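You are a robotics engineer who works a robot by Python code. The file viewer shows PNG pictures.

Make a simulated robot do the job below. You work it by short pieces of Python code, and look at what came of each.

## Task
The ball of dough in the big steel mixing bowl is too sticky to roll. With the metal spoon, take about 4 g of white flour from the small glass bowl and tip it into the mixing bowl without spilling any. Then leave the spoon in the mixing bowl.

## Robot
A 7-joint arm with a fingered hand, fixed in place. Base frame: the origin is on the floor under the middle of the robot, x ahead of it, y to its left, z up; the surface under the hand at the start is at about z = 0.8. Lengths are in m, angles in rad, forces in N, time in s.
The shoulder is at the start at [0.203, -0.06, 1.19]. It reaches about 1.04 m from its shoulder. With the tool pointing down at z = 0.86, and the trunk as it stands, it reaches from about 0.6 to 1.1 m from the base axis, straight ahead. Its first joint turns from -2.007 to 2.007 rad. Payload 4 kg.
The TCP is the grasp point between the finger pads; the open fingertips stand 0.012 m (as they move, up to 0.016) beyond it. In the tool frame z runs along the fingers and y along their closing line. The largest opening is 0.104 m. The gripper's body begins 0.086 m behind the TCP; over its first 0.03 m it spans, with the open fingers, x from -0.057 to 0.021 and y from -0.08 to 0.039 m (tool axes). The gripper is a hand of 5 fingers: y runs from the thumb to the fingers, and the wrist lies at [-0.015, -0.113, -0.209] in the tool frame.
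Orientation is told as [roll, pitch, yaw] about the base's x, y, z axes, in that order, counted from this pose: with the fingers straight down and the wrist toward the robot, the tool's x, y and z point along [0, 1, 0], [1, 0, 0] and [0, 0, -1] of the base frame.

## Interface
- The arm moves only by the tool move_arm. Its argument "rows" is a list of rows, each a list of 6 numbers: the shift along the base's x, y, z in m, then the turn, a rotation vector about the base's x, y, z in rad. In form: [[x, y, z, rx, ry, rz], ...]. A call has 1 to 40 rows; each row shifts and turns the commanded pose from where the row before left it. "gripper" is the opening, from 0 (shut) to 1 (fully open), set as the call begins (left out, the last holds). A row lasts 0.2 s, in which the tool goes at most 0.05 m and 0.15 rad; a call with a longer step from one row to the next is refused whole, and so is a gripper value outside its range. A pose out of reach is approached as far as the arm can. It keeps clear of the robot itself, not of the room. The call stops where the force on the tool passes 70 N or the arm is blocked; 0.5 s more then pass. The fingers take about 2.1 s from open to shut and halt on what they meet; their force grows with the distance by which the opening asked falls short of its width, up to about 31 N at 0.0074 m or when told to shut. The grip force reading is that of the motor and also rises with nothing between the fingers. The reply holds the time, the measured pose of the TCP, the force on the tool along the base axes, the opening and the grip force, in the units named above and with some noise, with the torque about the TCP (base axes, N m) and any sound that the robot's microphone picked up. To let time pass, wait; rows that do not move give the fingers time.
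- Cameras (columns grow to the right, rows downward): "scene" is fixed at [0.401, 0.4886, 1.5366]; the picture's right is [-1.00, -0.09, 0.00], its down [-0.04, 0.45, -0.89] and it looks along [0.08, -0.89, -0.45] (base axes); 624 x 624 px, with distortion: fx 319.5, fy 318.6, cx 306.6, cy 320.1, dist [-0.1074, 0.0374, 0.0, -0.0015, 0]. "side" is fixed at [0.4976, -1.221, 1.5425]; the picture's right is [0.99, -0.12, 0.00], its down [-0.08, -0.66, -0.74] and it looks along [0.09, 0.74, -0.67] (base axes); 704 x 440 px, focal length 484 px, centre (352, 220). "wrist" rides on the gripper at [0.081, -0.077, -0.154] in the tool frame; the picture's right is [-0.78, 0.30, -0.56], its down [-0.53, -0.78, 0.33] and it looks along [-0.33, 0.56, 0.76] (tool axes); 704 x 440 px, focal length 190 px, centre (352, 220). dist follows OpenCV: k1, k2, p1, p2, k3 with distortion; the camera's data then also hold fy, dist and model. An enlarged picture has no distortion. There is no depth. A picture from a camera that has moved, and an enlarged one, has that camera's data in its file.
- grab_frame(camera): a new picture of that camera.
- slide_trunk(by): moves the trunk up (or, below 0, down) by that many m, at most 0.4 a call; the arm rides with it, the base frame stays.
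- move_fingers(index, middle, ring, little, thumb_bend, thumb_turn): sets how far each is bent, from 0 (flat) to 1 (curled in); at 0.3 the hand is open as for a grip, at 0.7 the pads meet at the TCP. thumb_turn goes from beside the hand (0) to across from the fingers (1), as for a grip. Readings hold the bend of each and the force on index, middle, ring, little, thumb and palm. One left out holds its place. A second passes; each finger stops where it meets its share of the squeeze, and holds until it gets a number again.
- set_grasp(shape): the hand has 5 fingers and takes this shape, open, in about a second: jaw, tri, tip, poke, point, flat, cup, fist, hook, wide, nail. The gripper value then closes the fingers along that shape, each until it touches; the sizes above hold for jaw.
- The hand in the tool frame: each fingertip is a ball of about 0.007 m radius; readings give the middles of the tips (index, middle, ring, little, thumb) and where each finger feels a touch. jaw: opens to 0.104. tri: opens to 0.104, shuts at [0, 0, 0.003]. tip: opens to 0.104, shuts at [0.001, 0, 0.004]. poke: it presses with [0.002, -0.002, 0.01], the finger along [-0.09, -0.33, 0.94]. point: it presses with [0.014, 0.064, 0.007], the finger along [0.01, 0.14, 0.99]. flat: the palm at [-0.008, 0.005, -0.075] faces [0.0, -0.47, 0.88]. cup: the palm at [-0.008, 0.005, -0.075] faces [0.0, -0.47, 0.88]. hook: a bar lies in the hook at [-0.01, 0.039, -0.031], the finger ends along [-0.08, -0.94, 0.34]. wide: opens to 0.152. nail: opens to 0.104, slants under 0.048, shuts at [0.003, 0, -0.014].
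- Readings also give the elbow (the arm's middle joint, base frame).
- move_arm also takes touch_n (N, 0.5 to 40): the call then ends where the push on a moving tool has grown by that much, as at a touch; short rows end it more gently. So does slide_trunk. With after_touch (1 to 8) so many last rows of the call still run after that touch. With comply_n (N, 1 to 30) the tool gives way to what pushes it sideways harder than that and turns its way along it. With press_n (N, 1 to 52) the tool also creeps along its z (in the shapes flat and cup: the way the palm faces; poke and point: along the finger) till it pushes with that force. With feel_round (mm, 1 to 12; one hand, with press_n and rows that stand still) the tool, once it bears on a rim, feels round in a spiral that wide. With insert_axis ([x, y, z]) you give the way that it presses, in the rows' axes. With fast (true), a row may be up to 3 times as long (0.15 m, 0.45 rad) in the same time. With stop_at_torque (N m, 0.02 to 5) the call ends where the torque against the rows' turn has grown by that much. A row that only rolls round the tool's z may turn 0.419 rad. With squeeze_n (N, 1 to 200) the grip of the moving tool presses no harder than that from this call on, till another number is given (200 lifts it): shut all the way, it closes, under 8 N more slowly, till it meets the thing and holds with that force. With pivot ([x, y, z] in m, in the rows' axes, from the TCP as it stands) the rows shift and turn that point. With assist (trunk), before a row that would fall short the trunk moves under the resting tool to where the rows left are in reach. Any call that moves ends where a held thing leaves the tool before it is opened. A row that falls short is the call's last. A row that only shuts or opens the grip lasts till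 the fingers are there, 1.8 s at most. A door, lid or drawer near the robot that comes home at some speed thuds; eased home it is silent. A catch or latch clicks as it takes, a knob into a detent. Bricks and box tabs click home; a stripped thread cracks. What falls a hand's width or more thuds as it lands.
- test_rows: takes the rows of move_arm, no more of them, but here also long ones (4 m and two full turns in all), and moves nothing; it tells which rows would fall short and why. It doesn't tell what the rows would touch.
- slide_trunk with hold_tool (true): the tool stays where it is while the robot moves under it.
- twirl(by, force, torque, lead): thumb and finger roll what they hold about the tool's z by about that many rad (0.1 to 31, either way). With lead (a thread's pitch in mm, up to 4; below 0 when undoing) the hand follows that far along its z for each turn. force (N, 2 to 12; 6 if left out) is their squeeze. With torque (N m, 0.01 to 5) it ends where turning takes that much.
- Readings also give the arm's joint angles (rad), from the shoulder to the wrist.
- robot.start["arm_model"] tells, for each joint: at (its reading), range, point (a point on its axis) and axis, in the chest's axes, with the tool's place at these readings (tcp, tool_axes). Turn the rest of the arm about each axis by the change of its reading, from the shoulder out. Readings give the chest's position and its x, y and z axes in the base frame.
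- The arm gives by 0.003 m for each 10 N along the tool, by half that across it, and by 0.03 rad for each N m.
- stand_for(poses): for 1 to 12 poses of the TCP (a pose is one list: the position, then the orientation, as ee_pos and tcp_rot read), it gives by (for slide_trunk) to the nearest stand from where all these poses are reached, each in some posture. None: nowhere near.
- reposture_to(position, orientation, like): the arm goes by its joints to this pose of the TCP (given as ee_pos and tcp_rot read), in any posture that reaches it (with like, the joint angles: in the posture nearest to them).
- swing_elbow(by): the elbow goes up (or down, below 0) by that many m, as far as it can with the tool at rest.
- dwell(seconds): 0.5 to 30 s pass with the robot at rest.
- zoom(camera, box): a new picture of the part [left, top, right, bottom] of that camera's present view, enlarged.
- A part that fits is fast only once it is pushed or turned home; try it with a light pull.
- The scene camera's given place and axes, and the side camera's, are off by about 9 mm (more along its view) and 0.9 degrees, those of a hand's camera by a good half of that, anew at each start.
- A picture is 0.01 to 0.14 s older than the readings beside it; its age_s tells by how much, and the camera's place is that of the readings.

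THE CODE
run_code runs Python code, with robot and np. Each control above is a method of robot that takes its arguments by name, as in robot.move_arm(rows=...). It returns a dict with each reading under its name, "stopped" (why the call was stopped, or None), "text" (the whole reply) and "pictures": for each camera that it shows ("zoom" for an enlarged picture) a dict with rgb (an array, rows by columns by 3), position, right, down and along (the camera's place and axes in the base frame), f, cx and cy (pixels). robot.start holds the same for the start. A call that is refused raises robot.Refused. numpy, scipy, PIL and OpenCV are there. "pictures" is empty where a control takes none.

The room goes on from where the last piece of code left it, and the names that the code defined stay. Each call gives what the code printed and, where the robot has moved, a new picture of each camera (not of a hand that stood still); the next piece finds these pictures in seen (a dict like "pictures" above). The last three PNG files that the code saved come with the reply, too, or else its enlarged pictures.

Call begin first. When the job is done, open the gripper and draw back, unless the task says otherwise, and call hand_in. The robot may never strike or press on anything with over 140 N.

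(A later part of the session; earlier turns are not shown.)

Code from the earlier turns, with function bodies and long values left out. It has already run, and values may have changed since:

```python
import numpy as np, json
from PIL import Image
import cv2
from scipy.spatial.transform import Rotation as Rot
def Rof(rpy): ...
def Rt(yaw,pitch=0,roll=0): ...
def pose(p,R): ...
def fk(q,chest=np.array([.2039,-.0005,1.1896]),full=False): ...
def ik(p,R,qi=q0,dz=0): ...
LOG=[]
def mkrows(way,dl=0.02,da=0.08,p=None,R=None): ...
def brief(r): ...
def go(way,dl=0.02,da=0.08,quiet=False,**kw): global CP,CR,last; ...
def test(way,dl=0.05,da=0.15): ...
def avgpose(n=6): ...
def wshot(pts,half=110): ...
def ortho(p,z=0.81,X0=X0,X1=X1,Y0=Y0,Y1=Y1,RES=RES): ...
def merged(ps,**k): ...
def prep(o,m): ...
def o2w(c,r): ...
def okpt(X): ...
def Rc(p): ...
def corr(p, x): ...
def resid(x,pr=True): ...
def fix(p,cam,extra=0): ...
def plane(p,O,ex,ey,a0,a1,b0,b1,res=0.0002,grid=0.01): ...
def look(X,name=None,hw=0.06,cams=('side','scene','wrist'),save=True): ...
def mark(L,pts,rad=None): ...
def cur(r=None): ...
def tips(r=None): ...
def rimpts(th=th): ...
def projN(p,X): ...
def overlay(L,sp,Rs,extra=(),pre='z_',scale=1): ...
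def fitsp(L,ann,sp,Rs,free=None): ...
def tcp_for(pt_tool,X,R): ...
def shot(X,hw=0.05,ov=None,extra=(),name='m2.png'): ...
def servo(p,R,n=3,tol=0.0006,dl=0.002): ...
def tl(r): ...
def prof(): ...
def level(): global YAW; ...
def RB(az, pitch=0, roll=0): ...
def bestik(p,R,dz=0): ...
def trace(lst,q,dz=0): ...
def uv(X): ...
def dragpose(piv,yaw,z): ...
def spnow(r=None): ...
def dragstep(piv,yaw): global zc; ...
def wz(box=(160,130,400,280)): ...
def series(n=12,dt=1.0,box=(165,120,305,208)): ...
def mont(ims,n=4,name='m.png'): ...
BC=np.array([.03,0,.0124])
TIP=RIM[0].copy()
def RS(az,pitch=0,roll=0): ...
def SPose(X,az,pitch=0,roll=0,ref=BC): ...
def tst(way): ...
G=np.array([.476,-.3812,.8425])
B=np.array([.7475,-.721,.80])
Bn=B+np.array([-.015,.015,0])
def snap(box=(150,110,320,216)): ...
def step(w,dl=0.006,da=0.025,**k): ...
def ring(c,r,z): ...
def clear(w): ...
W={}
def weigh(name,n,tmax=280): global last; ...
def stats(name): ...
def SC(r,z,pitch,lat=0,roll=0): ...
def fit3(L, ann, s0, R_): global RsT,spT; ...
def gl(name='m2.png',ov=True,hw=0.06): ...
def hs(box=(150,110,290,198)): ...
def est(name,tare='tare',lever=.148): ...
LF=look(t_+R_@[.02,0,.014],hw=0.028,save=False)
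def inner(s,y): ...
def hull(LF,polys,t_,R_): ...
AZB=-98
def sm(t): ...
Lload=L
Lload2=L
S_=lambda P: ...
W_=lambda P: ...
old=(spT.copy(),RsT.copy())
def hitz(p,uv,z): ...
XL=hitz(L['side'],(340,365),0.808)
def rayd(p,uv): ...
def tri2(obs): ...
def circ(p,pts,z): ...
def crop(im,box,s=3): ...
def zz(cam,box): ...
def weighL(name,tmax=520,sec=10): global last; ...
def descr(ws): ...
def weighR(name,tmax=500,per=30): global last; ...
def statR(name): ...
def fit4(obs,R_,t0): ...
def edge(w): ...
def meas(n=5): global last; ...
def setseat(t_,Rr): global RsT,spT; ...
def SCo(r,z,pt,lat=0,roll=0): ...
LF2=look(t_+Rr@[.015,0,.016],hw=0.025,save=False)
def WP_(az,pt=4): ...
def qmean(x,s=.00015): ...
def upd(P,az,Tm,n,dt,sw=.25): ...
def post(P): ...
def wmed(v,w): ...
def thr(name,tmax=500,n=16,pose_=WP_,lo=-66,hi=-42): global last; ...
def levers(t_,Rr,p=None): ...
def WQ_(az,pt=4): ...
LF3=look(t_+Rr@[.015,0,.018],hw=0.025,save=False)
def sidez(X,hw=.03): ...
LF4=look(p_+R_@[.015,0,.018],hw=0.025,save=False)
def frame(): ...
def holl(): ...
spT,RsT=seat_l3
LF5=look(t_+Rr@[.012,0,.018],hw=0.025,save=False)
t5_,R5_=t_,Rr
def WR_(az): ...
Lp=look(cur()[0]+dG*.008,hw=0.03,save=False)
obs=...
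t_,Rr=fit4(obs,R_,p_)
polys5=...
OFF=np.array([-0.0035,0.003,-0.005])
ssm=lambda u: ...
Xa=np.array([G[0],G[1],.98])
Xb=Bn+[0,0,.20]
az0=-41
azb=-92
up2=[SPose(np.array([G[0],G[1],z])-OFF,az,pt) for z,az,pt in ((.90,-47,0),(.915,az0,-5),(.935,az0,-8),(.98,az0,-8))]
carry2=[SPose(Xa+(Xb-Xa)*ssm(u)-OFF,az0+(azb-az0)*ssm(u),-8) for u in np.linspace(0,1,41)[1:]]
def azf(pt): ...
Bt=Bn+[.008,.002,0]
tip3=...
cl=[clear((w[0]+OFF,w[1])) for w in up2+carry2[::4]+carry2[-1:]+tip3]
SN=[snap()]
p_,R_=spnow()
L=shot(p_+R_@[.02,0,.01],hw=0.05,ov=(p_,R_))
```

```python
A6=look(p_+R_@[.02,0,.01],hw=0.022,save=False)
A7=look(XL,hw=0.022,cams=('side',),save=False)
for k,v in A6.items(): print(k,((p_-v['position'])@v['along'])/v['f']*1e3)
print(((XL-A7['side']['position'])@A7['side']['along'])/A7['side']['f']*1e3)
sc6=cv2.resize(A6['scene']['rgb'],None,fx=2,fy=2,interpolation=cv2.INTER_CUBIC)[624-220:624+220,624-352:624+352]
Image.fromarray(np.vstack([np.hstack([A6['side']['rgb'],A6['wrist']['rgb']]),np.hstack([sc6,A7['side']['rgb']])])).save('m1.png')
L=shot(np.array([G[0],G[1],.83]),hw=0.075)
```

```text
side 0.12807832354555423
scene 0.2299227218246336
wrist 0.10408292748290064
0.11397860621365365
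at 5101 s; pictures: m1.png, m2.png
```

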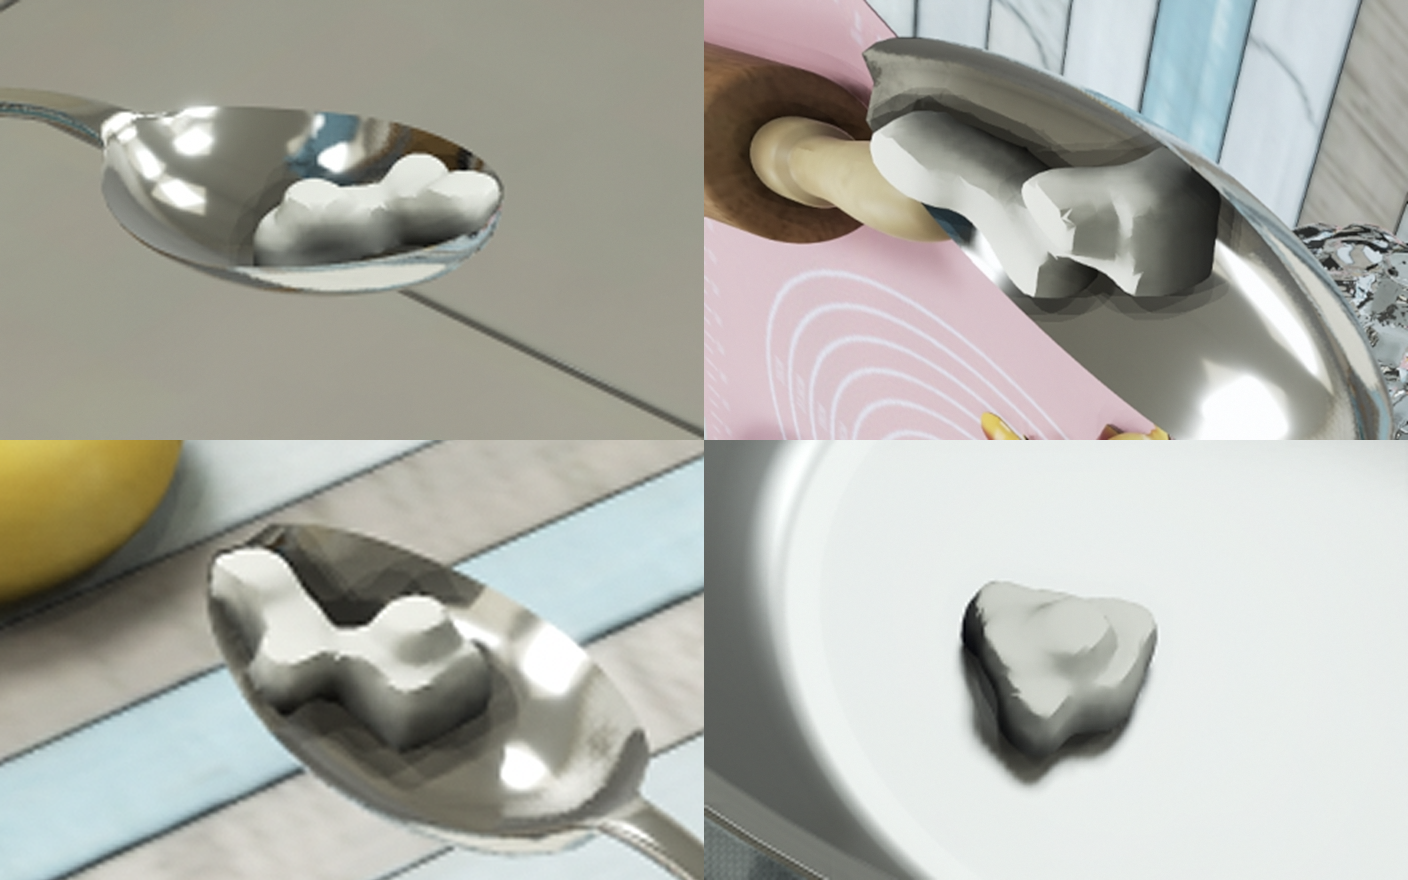

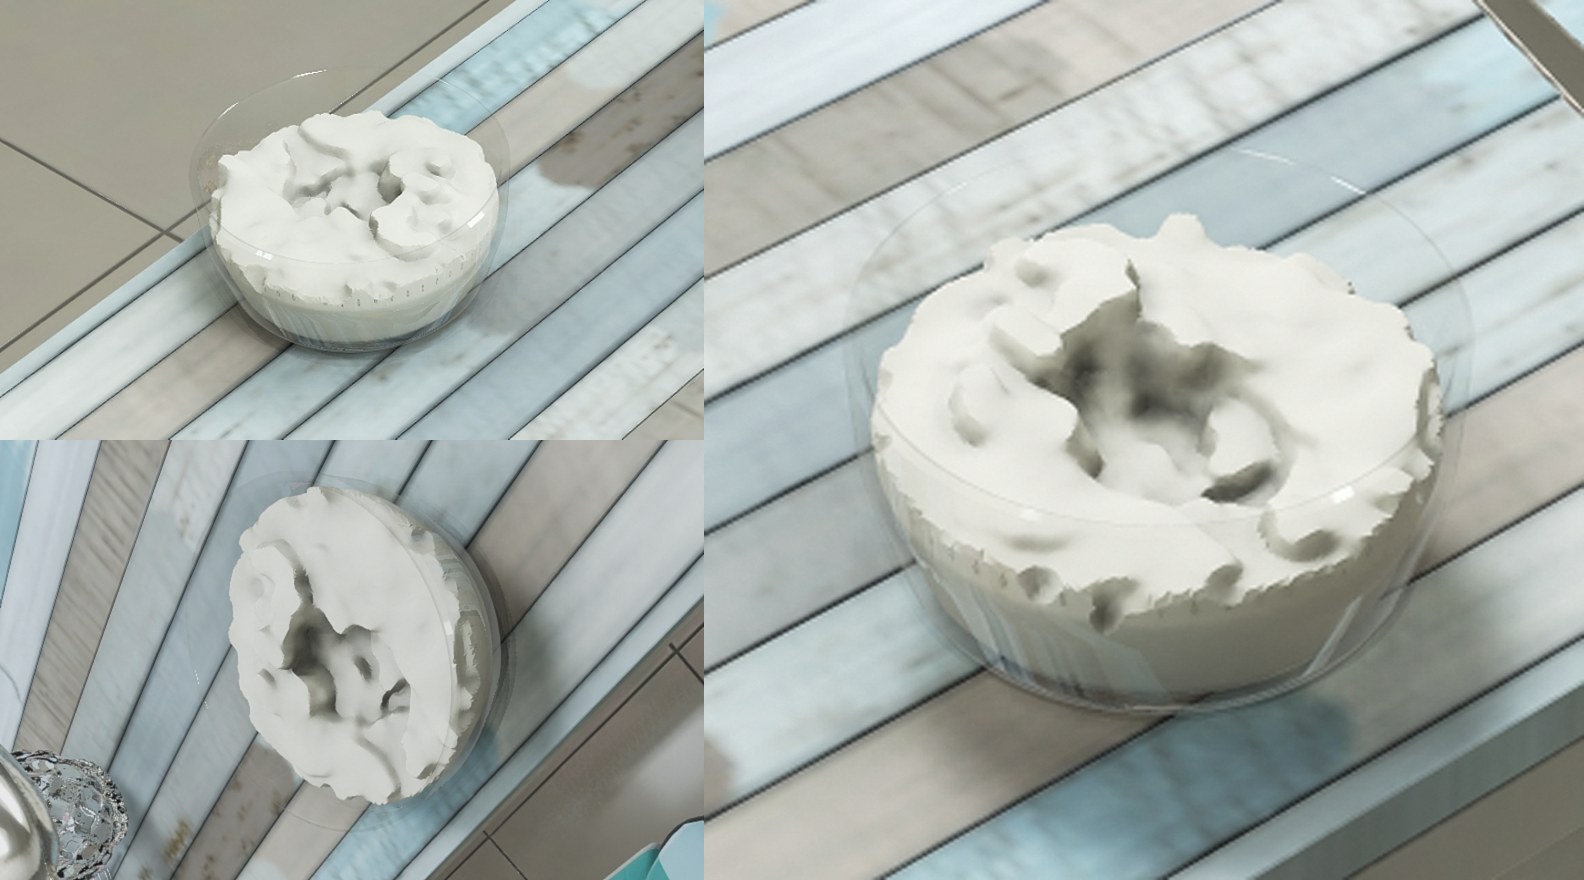

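```python
def ovl(Lx,t,R,s=2):
    return {k:v['rgb'] for k,v in Lx.items()}
row=[]
for LL in (LF,):
    row=[LL['side']['rgb'],LL['wrist']['rgb']]
def cr(im,c,mmpx,target=.12,size=(440,440)):
    s=mmpx/target;M=np.array([[s,0,size[0]/2-s*c[0]],[0,s,size[1]/2-s*c[1]]]);return cv2.warpAffine(im,M,size,flags=cv2.INTER_CUBIC)
def wr(Lx,c):
    q=Lx['wrist'];return cr(q['rgb'],c,0.195/q['f']*1e3)
ims=[wr(LF,(310,170)),wr(Lload,(280,170)),wr(Lload2,(272,185)),wr(LF2,(370,185))]
ims2=[wr(LF3,(340,180)),wr(LF4,(330,180)),wr(LF5,(340,175)),wr(A6,(340,200))]
Image.fromarray(np.vstack([np.hstack(ims),np.hstack(ims2)])).save('m1.png')
D=np.array(W['load1']+W['load2']);print('A Tx',[D[i:i+94,7].mean().round(4) for i in range(0,len(D)-90,94)]);print('A Ty',[D[i:i+94,8].mean().round(4) for i in range(0,len(D)-90,94)]);print('A F',[D[i:i+94,3].mean().round(3) for i in range(0,len(D)-90,94)])
D=np.array(W['loadB']);print('B Tx',[D[i:i+118,7].mean().round(4) for i in range(0,len(D)-110,118)]);print('B Ty',[D[i:i+118,8].mean().round(4) for i in range(0,len(D)-110,118)])
print(LF['wrist'].get('age_s'),[k for k in LF['wrist']])
```

```text
A Tx [np.float64(0.0289), np.float64(0.0297), np.float64(0.0318), np.float64(0.0341), np.float64(0.0304), np.float64(0.0288), np.float64(0.0333), np.float64(0.0306), np.float64(0.0339), np.float64(0.0356), np.float64(0.0391)]
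A Ty [np.float64(0.0278), np.float64(0.0318), np.float64(0.0281), np.float64(0.0303), np.float64(0.0287), np.float64(0.0274), np.float64(0.031), np.float64(0.031), np.float64(0.0274), np.float64(0.0313), np.float64(0.0272)]
A F [np.float64(-0.513), np.float64(-0.492), np.float64(-0.466), np.float64(-0.481), np.float64(-0.446), np.float64(-0.473), np.float64(-0.489), np.float64(-0.52), np.float64(-0.507), np.float64(-0.461), np.float64(-0.51)]
B Tx [np.float64(0.0489), np.float64(0.0524), np.float64(0.047), np.float64(0.0514), np.float64(0.048), np.float64(0.0469), np.float64(0.0487), np.float64(0.049), np.float64(0.0491), np.float64(0.0479), np.float64(0.0511), np.float64(0.0469)]
B Ty [np.float64(-0.0055), np.float64(-0.0034), np.float64(-0.0063), np.float64(-0.0016), np.float64(0.0008), np.float64(-0.0064), np.float64(-0.0056), np.float64(-0.0018), np.float64(0.0008), np.float64(-0.0003), np.float64(-0.0001), np.float64(0.0003)]
0.054 ['position', 'right', 'down', 'along', 'f', 'cx', 'cy', 'age_s', 'rgb']
at 5101 s; pictures: m1.png
```

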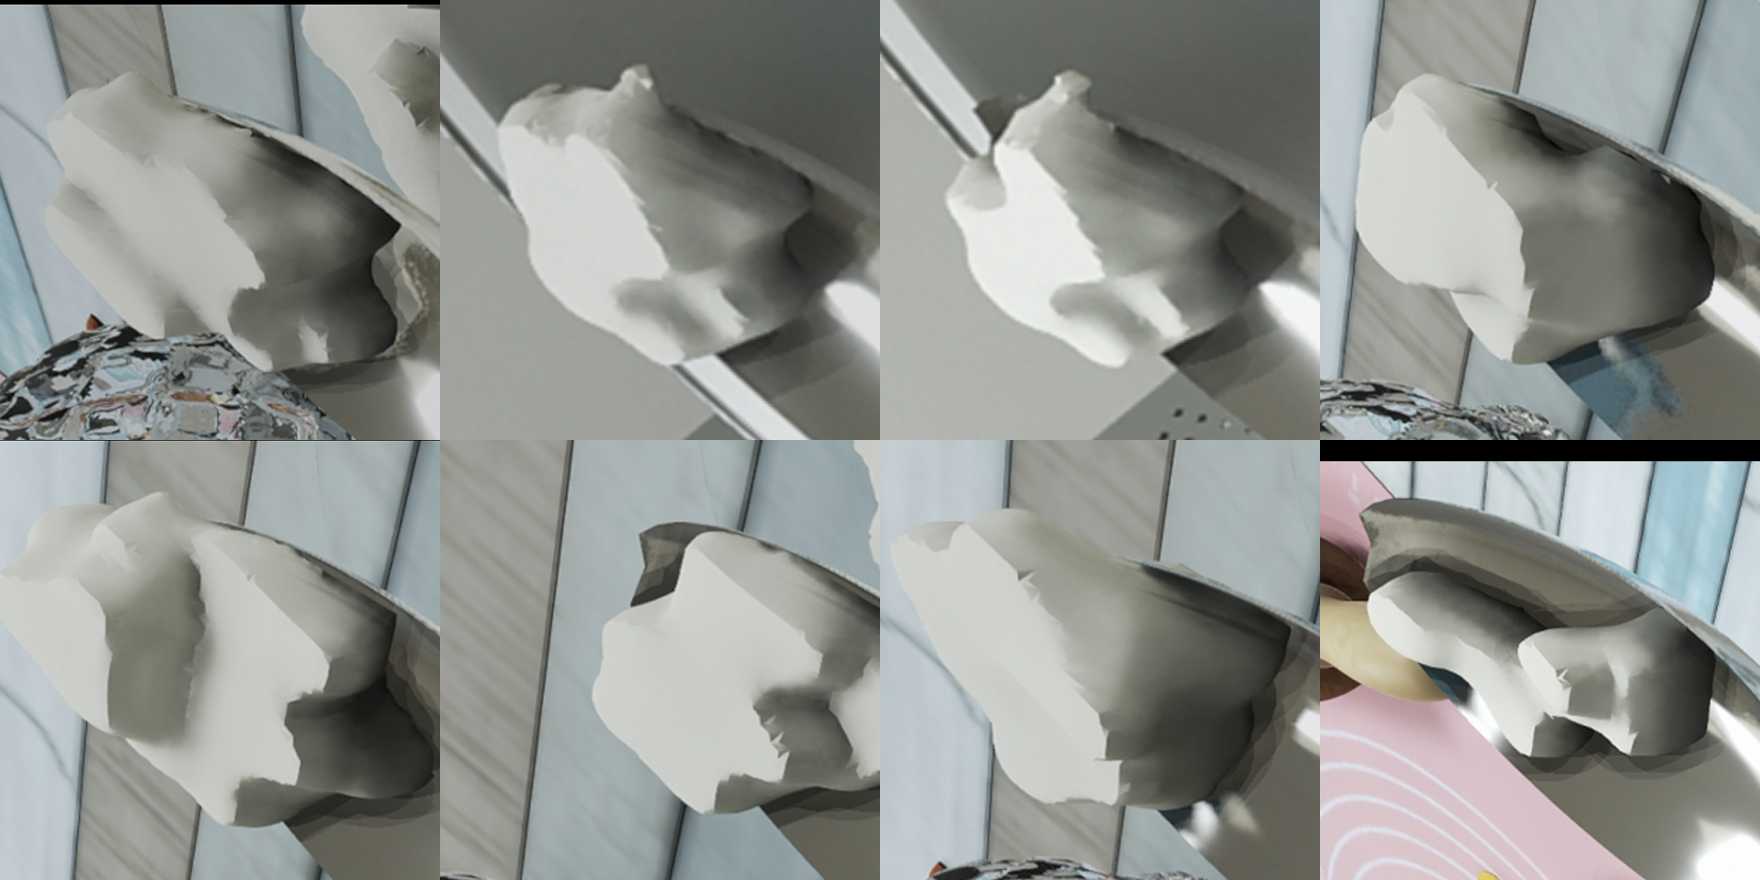

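```python
SN=[snap()]
for seg in (carry2[:20],carry2[20:]):
    r=go(seg,dl=.009,da=.03); SN.append(snap())
    if r['stopped']: break
last=robot.dwell(seconds=1)
Image.fromarray(np.hstack(SN)).save('m3.png')
p_,R_=spnow();L=shot(p_+R_@BC,hw=0.06,ov=(p_,R_))
```

```text
t 5108.5 pos [0.5527, -0.426, 0.953] rot [1.26, 1.159, -1.602] F [-0.1, 0.1, -0.6] T [0.01, 0.04, 0.0] w 0.0001 ff [6.8, 2.6, 0.0, 0.1, 9.1, 0.0] stopped None
   > touch: [[0.0094, -0.0003, 0.0029], [-0.0079, -0.0029, 0.0027], -, -, [0.0007, -0.004, 0.0023]]
   > joints allow a turn about the tool's z of: [0.175, -2.443]
  err [-0.0024  0.003  -0.0055] [0.016 0.006 0.004] q [1.461, 0.852, 0.307, 2.295, 2.018, 0.648, -0.634]
t 5116.5 pos [0.736, -0.5781, 0.9629] rot [1.255, 1.159, -2.049] F [-0.6, 0.0, 0.0] T [0.05, -0.02, 0.03] w 0.0001 ff [6.8, 2.6, 0.0, 0.1, 9.1, 0.0] stopped None
   > touch: [[0.0093, -0.0006, 0.0022], [-0.008, -0.0021, 0.003], -, -, [0.0007, -0.0047, 0.0022]]
   > joints allow a turn about the tool's z of: [2.269, -0.349]
  err [-0.0031  0.0021 -0.0056] [0.018 0.    0.007] q [1.005, 0.932, 0.168, 1.803, 2.615, 0.435, -0.415]
at 5118 s; pictures: scene, wrist, side, m3.png, m2.png
```

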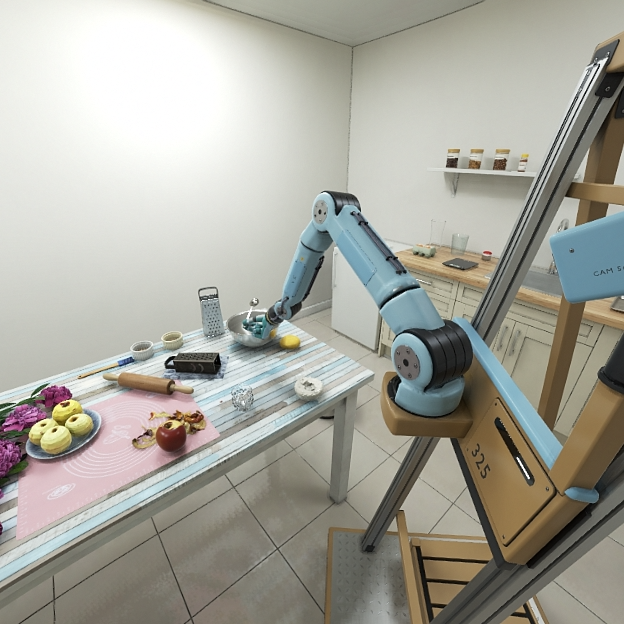

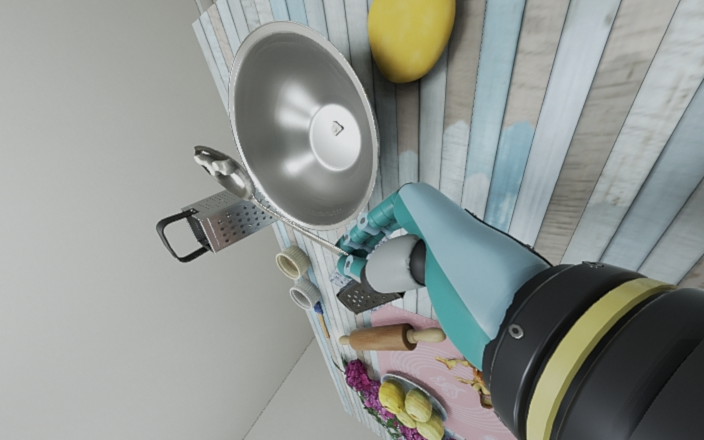

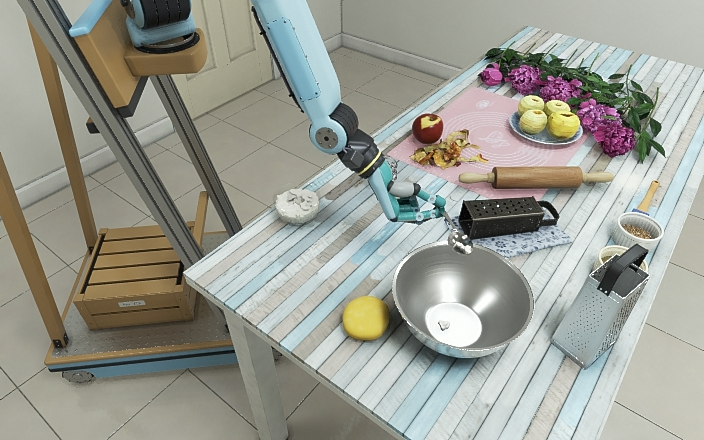

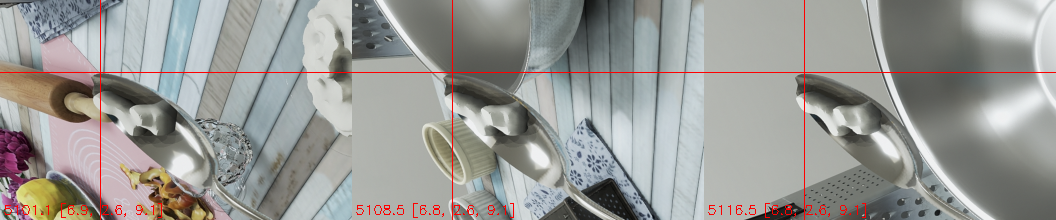

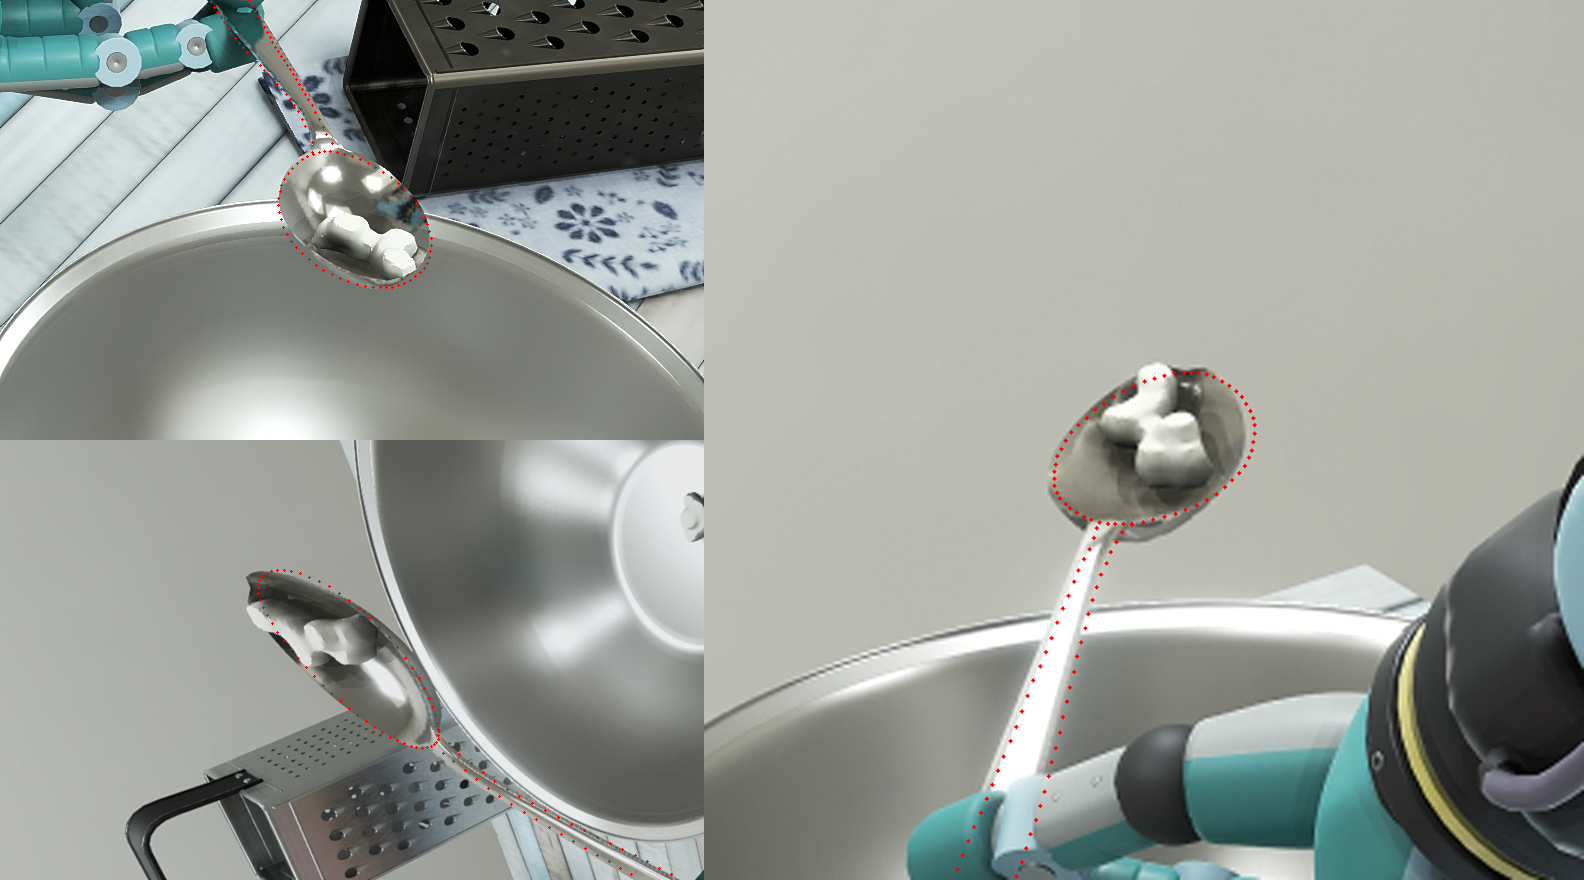

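```python
OFF=np.array([-0.003,0.002,-0.0055])
def azf(pt): return azb+(-116-azb)*np.clip((pt-50)/40,0,1)
Bt=B+[0.004,.022,0]
tip3=[SPose(Bt+[dx,dy,z]-OFF,azf(pt),pt) for dx,dy,z,pt in ((-.014,-.007,.178,-1),(-.01,-.007,.158,7),(-.006,-.007,.131,18),(-.003,-.006,.106,30),(0,-.004,.086,43),(0,-.002,.071,56),(0,0,.062,68),(.002,0,.059,78),(.003,0,.058,86),(.004,0,.058,94))]
cl=[clear((w[0]+OFF,w[1])) for w in tip3]
for k in ('hs','ho','hz','bowl_s'): print(k,[float(c[k]) for c in cl])
rr=robot.test_rows(rows=mkrows(tip3,1,1)[0]);print(rr['text'][:300])
if 'every row' in rr['text'] and min(c['hs'] for c in cl)>=18:
    r=go(tip3[:9],dl=.004,da=.022)
    last=robot.dwell(seconds=2)
    p_,R_=spnow();L=shot(p_+R_@BC-[0,0,.02],hw=0.07,ov=(p_,R_))
```

```text
hs [26.0, 23.0, 21.0, 21.0, 23.0, 28.0, 38.0, 51.0, 46.0, 40.0]
ho [124.0, 125.0, 125.0, 124.0, 124.0, 124.0, 106.0, 91.0, 78.0, 65.0]
hz [0.904, 0.909, 0.916, 0.915, 0.92, 0.929, 0.939, 0.945, 0.932, 0.919]
bowl_s [104.0, 93.0, 80.0, 73.0, 64.0, 45.0, 32.0, 26.0, 24.0, 24.0]
every row is in reach
fingertips at the last pose, as now bent (base frame): [[0.762, -0.689, 0.984], [0.764, -0.689, 1.001], [0.7, -0.672, 1.026], [0.696, -0.671, 1.039], [0.759, -0.697, 0.994]]
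t 5136.0 pos [0.7636, -0.6735, 0.9914] rot [-1.419, 0.304, 1.343] F [0.2, 0.3, 0.0] T [0.05, -0.01, 0.0] w 0.0001 ff [5.2, 3.7, 0.0, 0.0, 8.5, 0.0] stopped None
   > touch: [[0.0077, -0.0015, 0.0027], [-0.0097, -0.0016, 0.0032], -, -, [-0.0008, -0.0036, 0.0031]]
   > joints allow a turn about the tool's z of: [0.873, -6.283]
  err [-0.0036  0.0018 -0.0032] [ 0.012 -0.01   0.003] q [1.534, 1.824, 1.726, 0.939, 2.506, -1.002, 0.005]
at 5138 s; pictures: scene, wrist, side, m2.png
```

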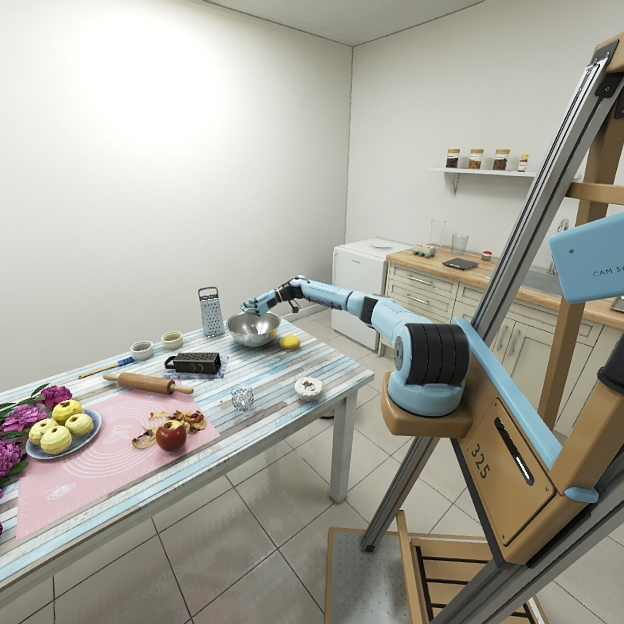

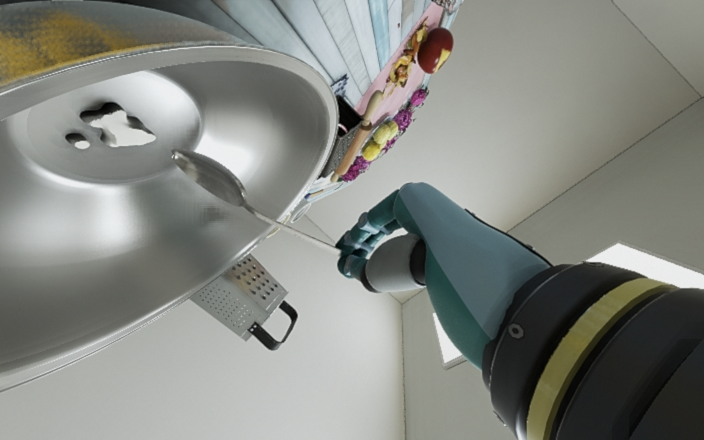

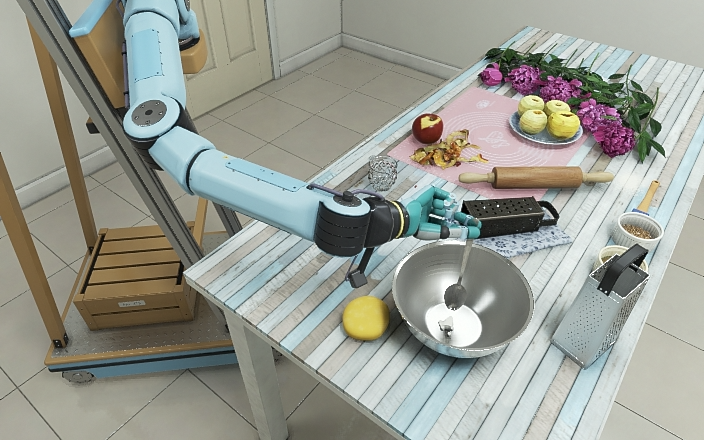

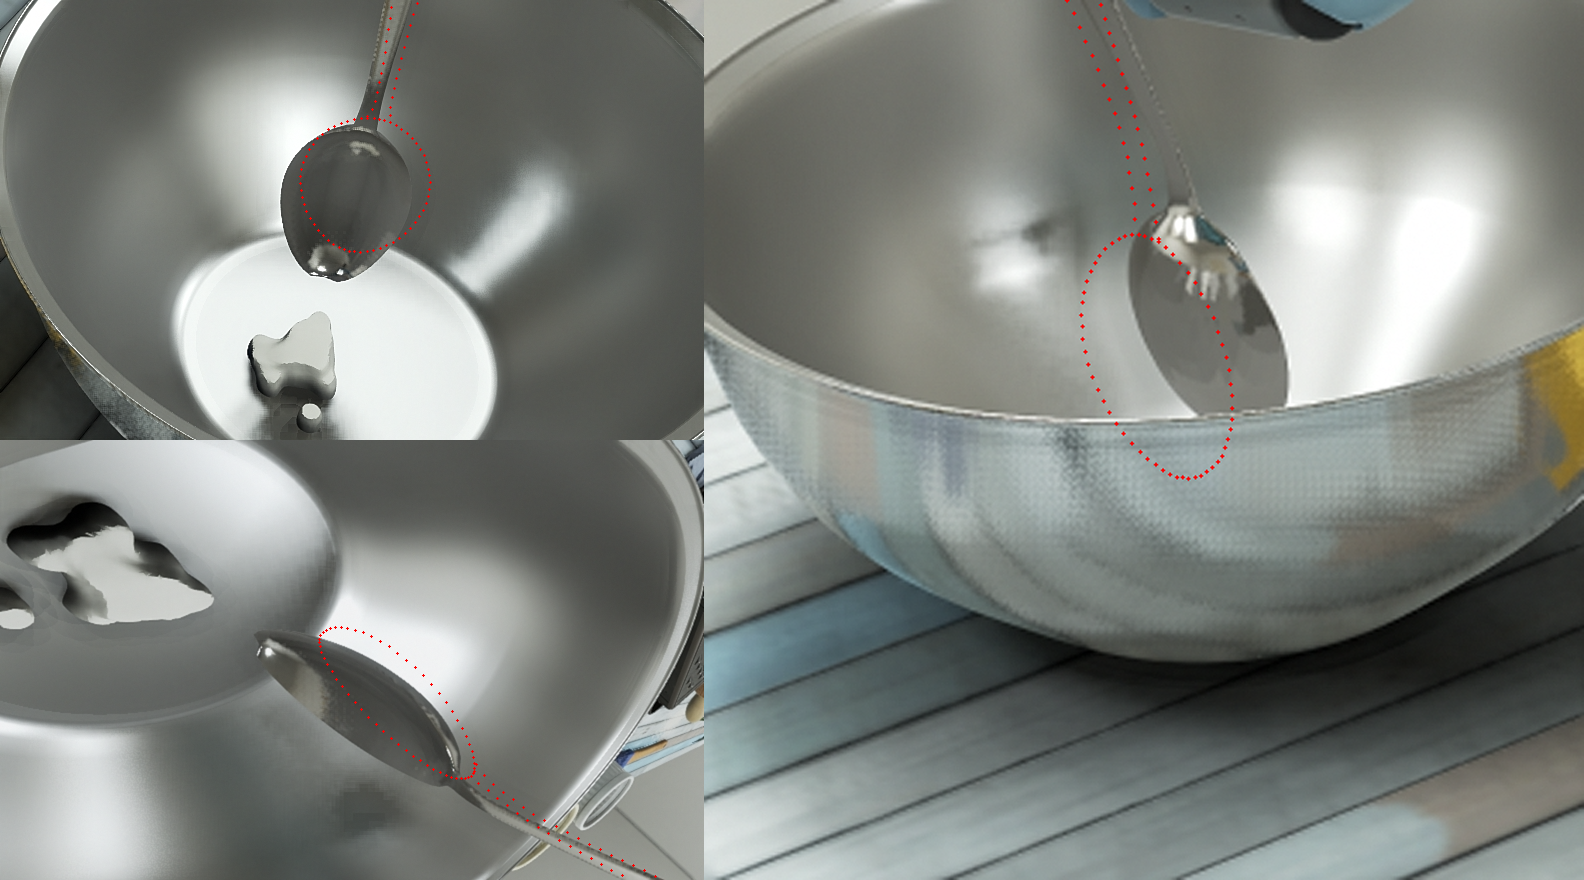

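```python
XL2=B+[-.012,-.008,.008]
A8=look(XL2,hw=0.03,cams=('side','wrist'),save=False)
for k,v in A8.items(): print(k,((XL2-v['position'])@v['along'])/v['f']*1e3,((XL2-v['position'])/np.linalg.norm(XL2-v['position'])).round(2))
def orth(q,z,c,hw=.032,res=.0001):
    g=np.arange(-hw,hw,res);Xg,Yg=np.meshgrid(c[0]+g,c[1]-g);P=np.stack([Xg,Yg,np.full_like(Xg,z)],-1).reshape(-1,3);U=projN(q,P).reshape(len(g),len(g),2).astype('f4')
    return cv2.remap(q['rgb'],U[...,0],U[...,1],cv2.INTER_CUBIC)
Image.fromarray(np.hstack([A8['side']['rgb'],A8['wrist']['rgb']])).save('m1.png')
Image.fromarray(np.hstack([orth(A7['side'],.8095,XL2),orth(A8['side'],.8095,XL2),orth(A8['wrist'],.8095,XL2)])).save('m2.png')
print(last['elbow'],last['text'][-400:])
```

```text
side 0.13723148215031558 [ 0.26  0.54 -0.8 ]
wrist 0.13713223803032745 [ 0.71 -0.03 -0.7 ]
[0.2566, -0.4694, 1.0934] 2, -0.006, -0.0709], [0.0011, -0.0045, 0.0022]]
touch: [[0.0075, -0.0015, 0.0026], [-0.0075, -0.0022, 0.0032], -, -, [0.0, -0.0032, 0.0025]]
joint angles: [1.536, 1.824, 1.726, 0.941, 2.506, -1.0, 0.003]
elbow: [0.2566, -0.4694, 1.0934]
trunk travel left (down, up): [-0.728, 0.182]
chest position: [0.204, -0.0014, 1.193]
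chest axes: [[1.0, 0.0, -0.0007], [0.0, 1.0, 0.0015], [0.0007, -0.0015, 1.0]]
at 5138 s; pictures: m1.png, m2.png
```

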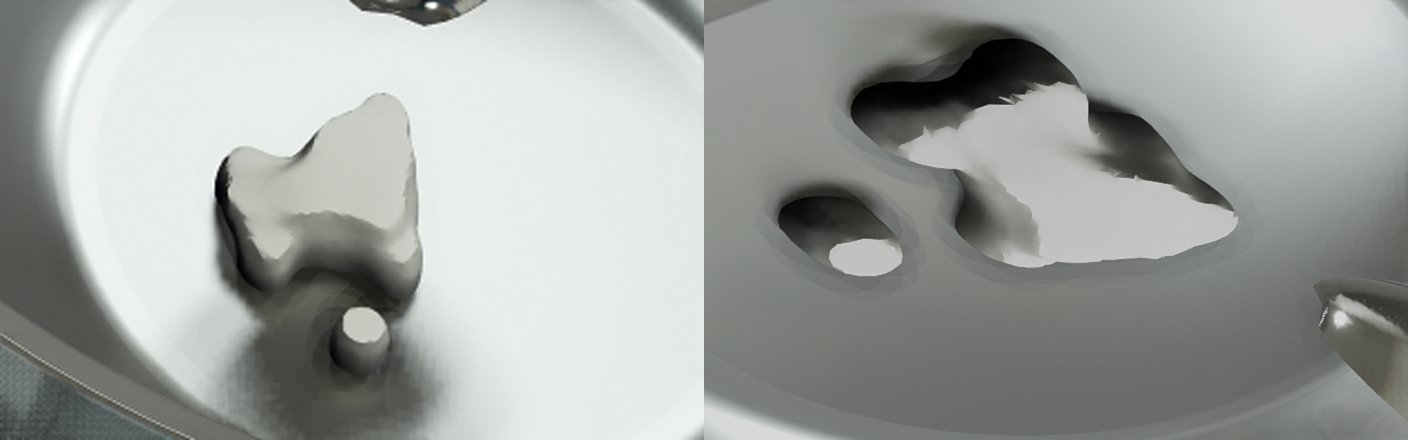

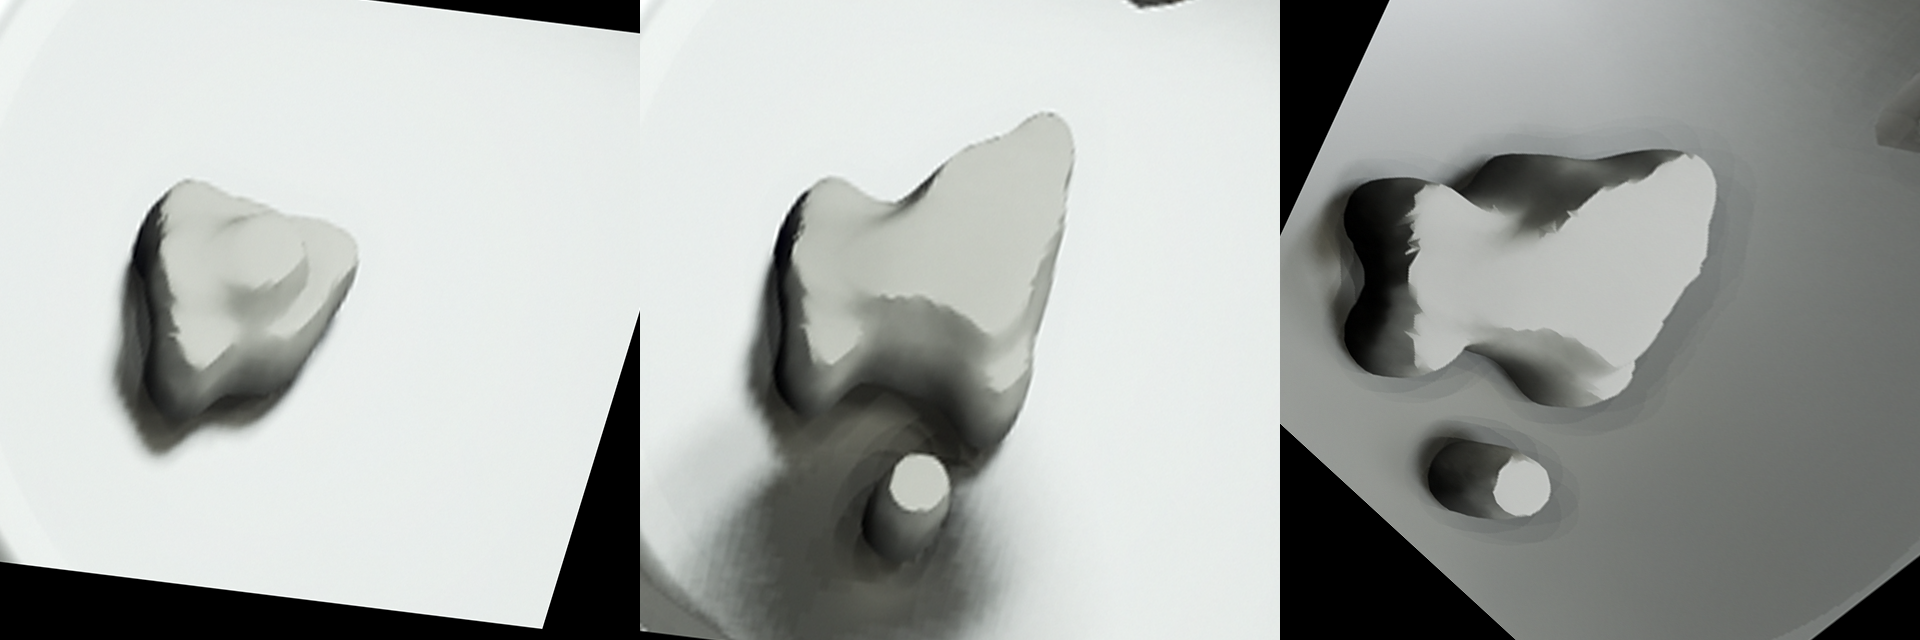

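```python
for nm,a,b in (('single',(363,325),(865-704,257)),('far corner',(385,112),(1215-704,220)),('TL',(245,165),(1065-704,102)),('bottom',(275,245),(920-704,145)),('LR',(403,245),(1020-704,258))):
    X_,e_=tri2([(A8['side'],a),(A8['wrist'],b)]);print(nm,((X_-B)*1e3).round(1),np.round(e_,1))
rows=[]
for z in (.8035,.8095,.815):
    rows.append(np.vstack([orth(A8['side'],z,XL2,res=.00013),orth(A8['wrist'],z,XL2,res=.00013)]))
Image.fromarray(np.hstack(rows)).save('m2.png')
```

```text
single [-16.7 -24.5   7.9] [1.3 1.3]
far corner [-5.2  6.5 12.1] [1. 1.]
TL [-25.2   3.8   7.4] [0.8 0.8]
bottom [-25.3 -10.3   7.1] [1.9 1.9]
LR [ -8.4 -13.6   8.8] [1.8 1.8]
at 5138 s; pictures: m2.png
```

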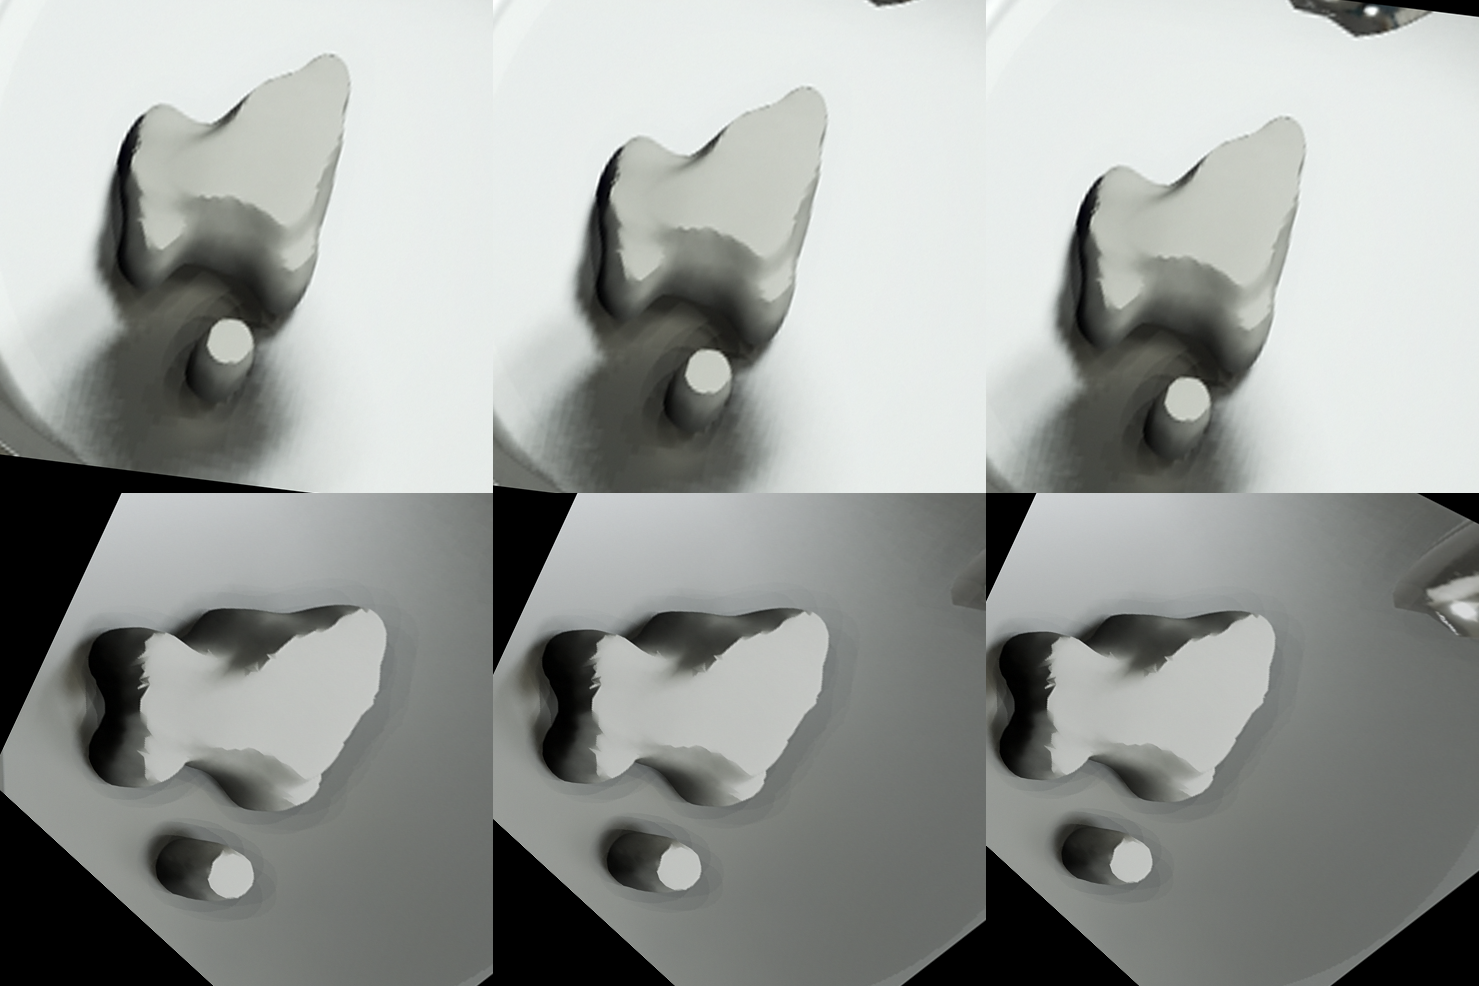

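```python
ann={'side':{'rim':np.array([(281,200),(287,245),(308,272),(338,281),(375,262),(405,220),(410,180),(395,143),(325,131),(292,160)],float),'neck':np.array([366,126.])},
 'scene':{'rim':np.array(S_([(1129,270),(1140,228),(1145,335),(1190,405),(1230,232),(1272,300),(1290,375)])),'neck':np.array(S_([(1180,205)])[0])},
 'wrist':{'rim':np.array(W_([(257,637),(270,672),(330,728),(390,765),(435,785),(330,645),(390,680),(435,725)]),float),'neck':np.array(W_([(457,780)])[0],float)}}
t_,Rr=fit3(L,ann,None,R_); print(spT,RsT[:,0],'tip',(t_+Rr@TIP-B).round(4))
o=overlay(L,t_,Rr,pre=None)
Image.fromarray(np.hstack([np.vstack([o['side'],o['wrist']]),cv2.resize(o['scene'],(880,880),interpolation=cv2.INTER_CUBIC)])).save('m2.png')
e=Rot.from_matrix(Rr).as_euler('ZYX',degrees=True);print(e[0]-180,-e[1]+2.3,e[2])
# first lump at the glass bowl: direction of the centre of mass at the end of that weighing
for l in LOG:
    d={x.split(':')[0]:x.split(':',1)[1] for x in l.split('\n') if ':' in x}
    if 640<float(d['time'])<1256: print(d['time'],d['ee_pos'],d['tcp_rot'],end=' ');Rt_=Rof(eval(d['tcp_rot']));v=Rt_@(old[0]+old[1]@[.066,0,.007]);print(np.degrees(np.arctan2(v[1],v[0])).round(1),np.hypot(v[0],v[1]).round(4))
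```

```text
rms 1.0 dx [ 0.0007  0.003  -0.0014] az,pitch,roll [-125.8   78.2   14.7] tip tool [0.1633 0.0048 0.0115] tip r,lat,z [ 0.422  -0.0482  0.8338]
[0.1622 0.0175 0.013 ] [-0.9955 -0.0761 -0.0569] tip [-0.0072  0.0073  0.0338]
-125.82763278478183 78.20805508906477 14.670216756243759
 642.6  [0.389, -0.2879, 0.9021]  [-1.468, 1.076, 2.344] -49.2 0.0789
 644.2  [0.3902, -0.2905, 0.8949]  [-1.47, 1.128, 2.343] -49.0 0.0817
 649.9  [0.3878, -0.2874, 0.8886]  [-1.485, 1.214, 2.329] -48.7 0.0858
 652.5  [0.3824, -0.2836, 0.8828]  [-1.496, 1.338, 2.317] -48.6 0.0905
 655.7  [0.3792, -0.2787, 0.871]  [-1.545, 1.492, 2.268] -48.5 0.0945
 660.5  [0.3776, -0.2783, 0.8579]  [1.715, 1.471, -0.753] -48.4 0.0963
 663.1  [0.3786, -0.2798, 0.8516]  [1.703, 1.352, -0.762] -48.2 0.0958
 860.7  [0.3793, -0.2812, 0.8675]  [1.703, 1.352, -0.761] -48.2 0.0958
 1247.4  [0.3853, -0.2824, 0.8882]  [1.446, 1.228, -0.995] -46.7 0.0939
 1251.7  [0.3851, -0.2831, 0.9437]  [1.447, 1.229, -0.993] -46.6 0.0939
at 5138 s; pictures: m2.png
```

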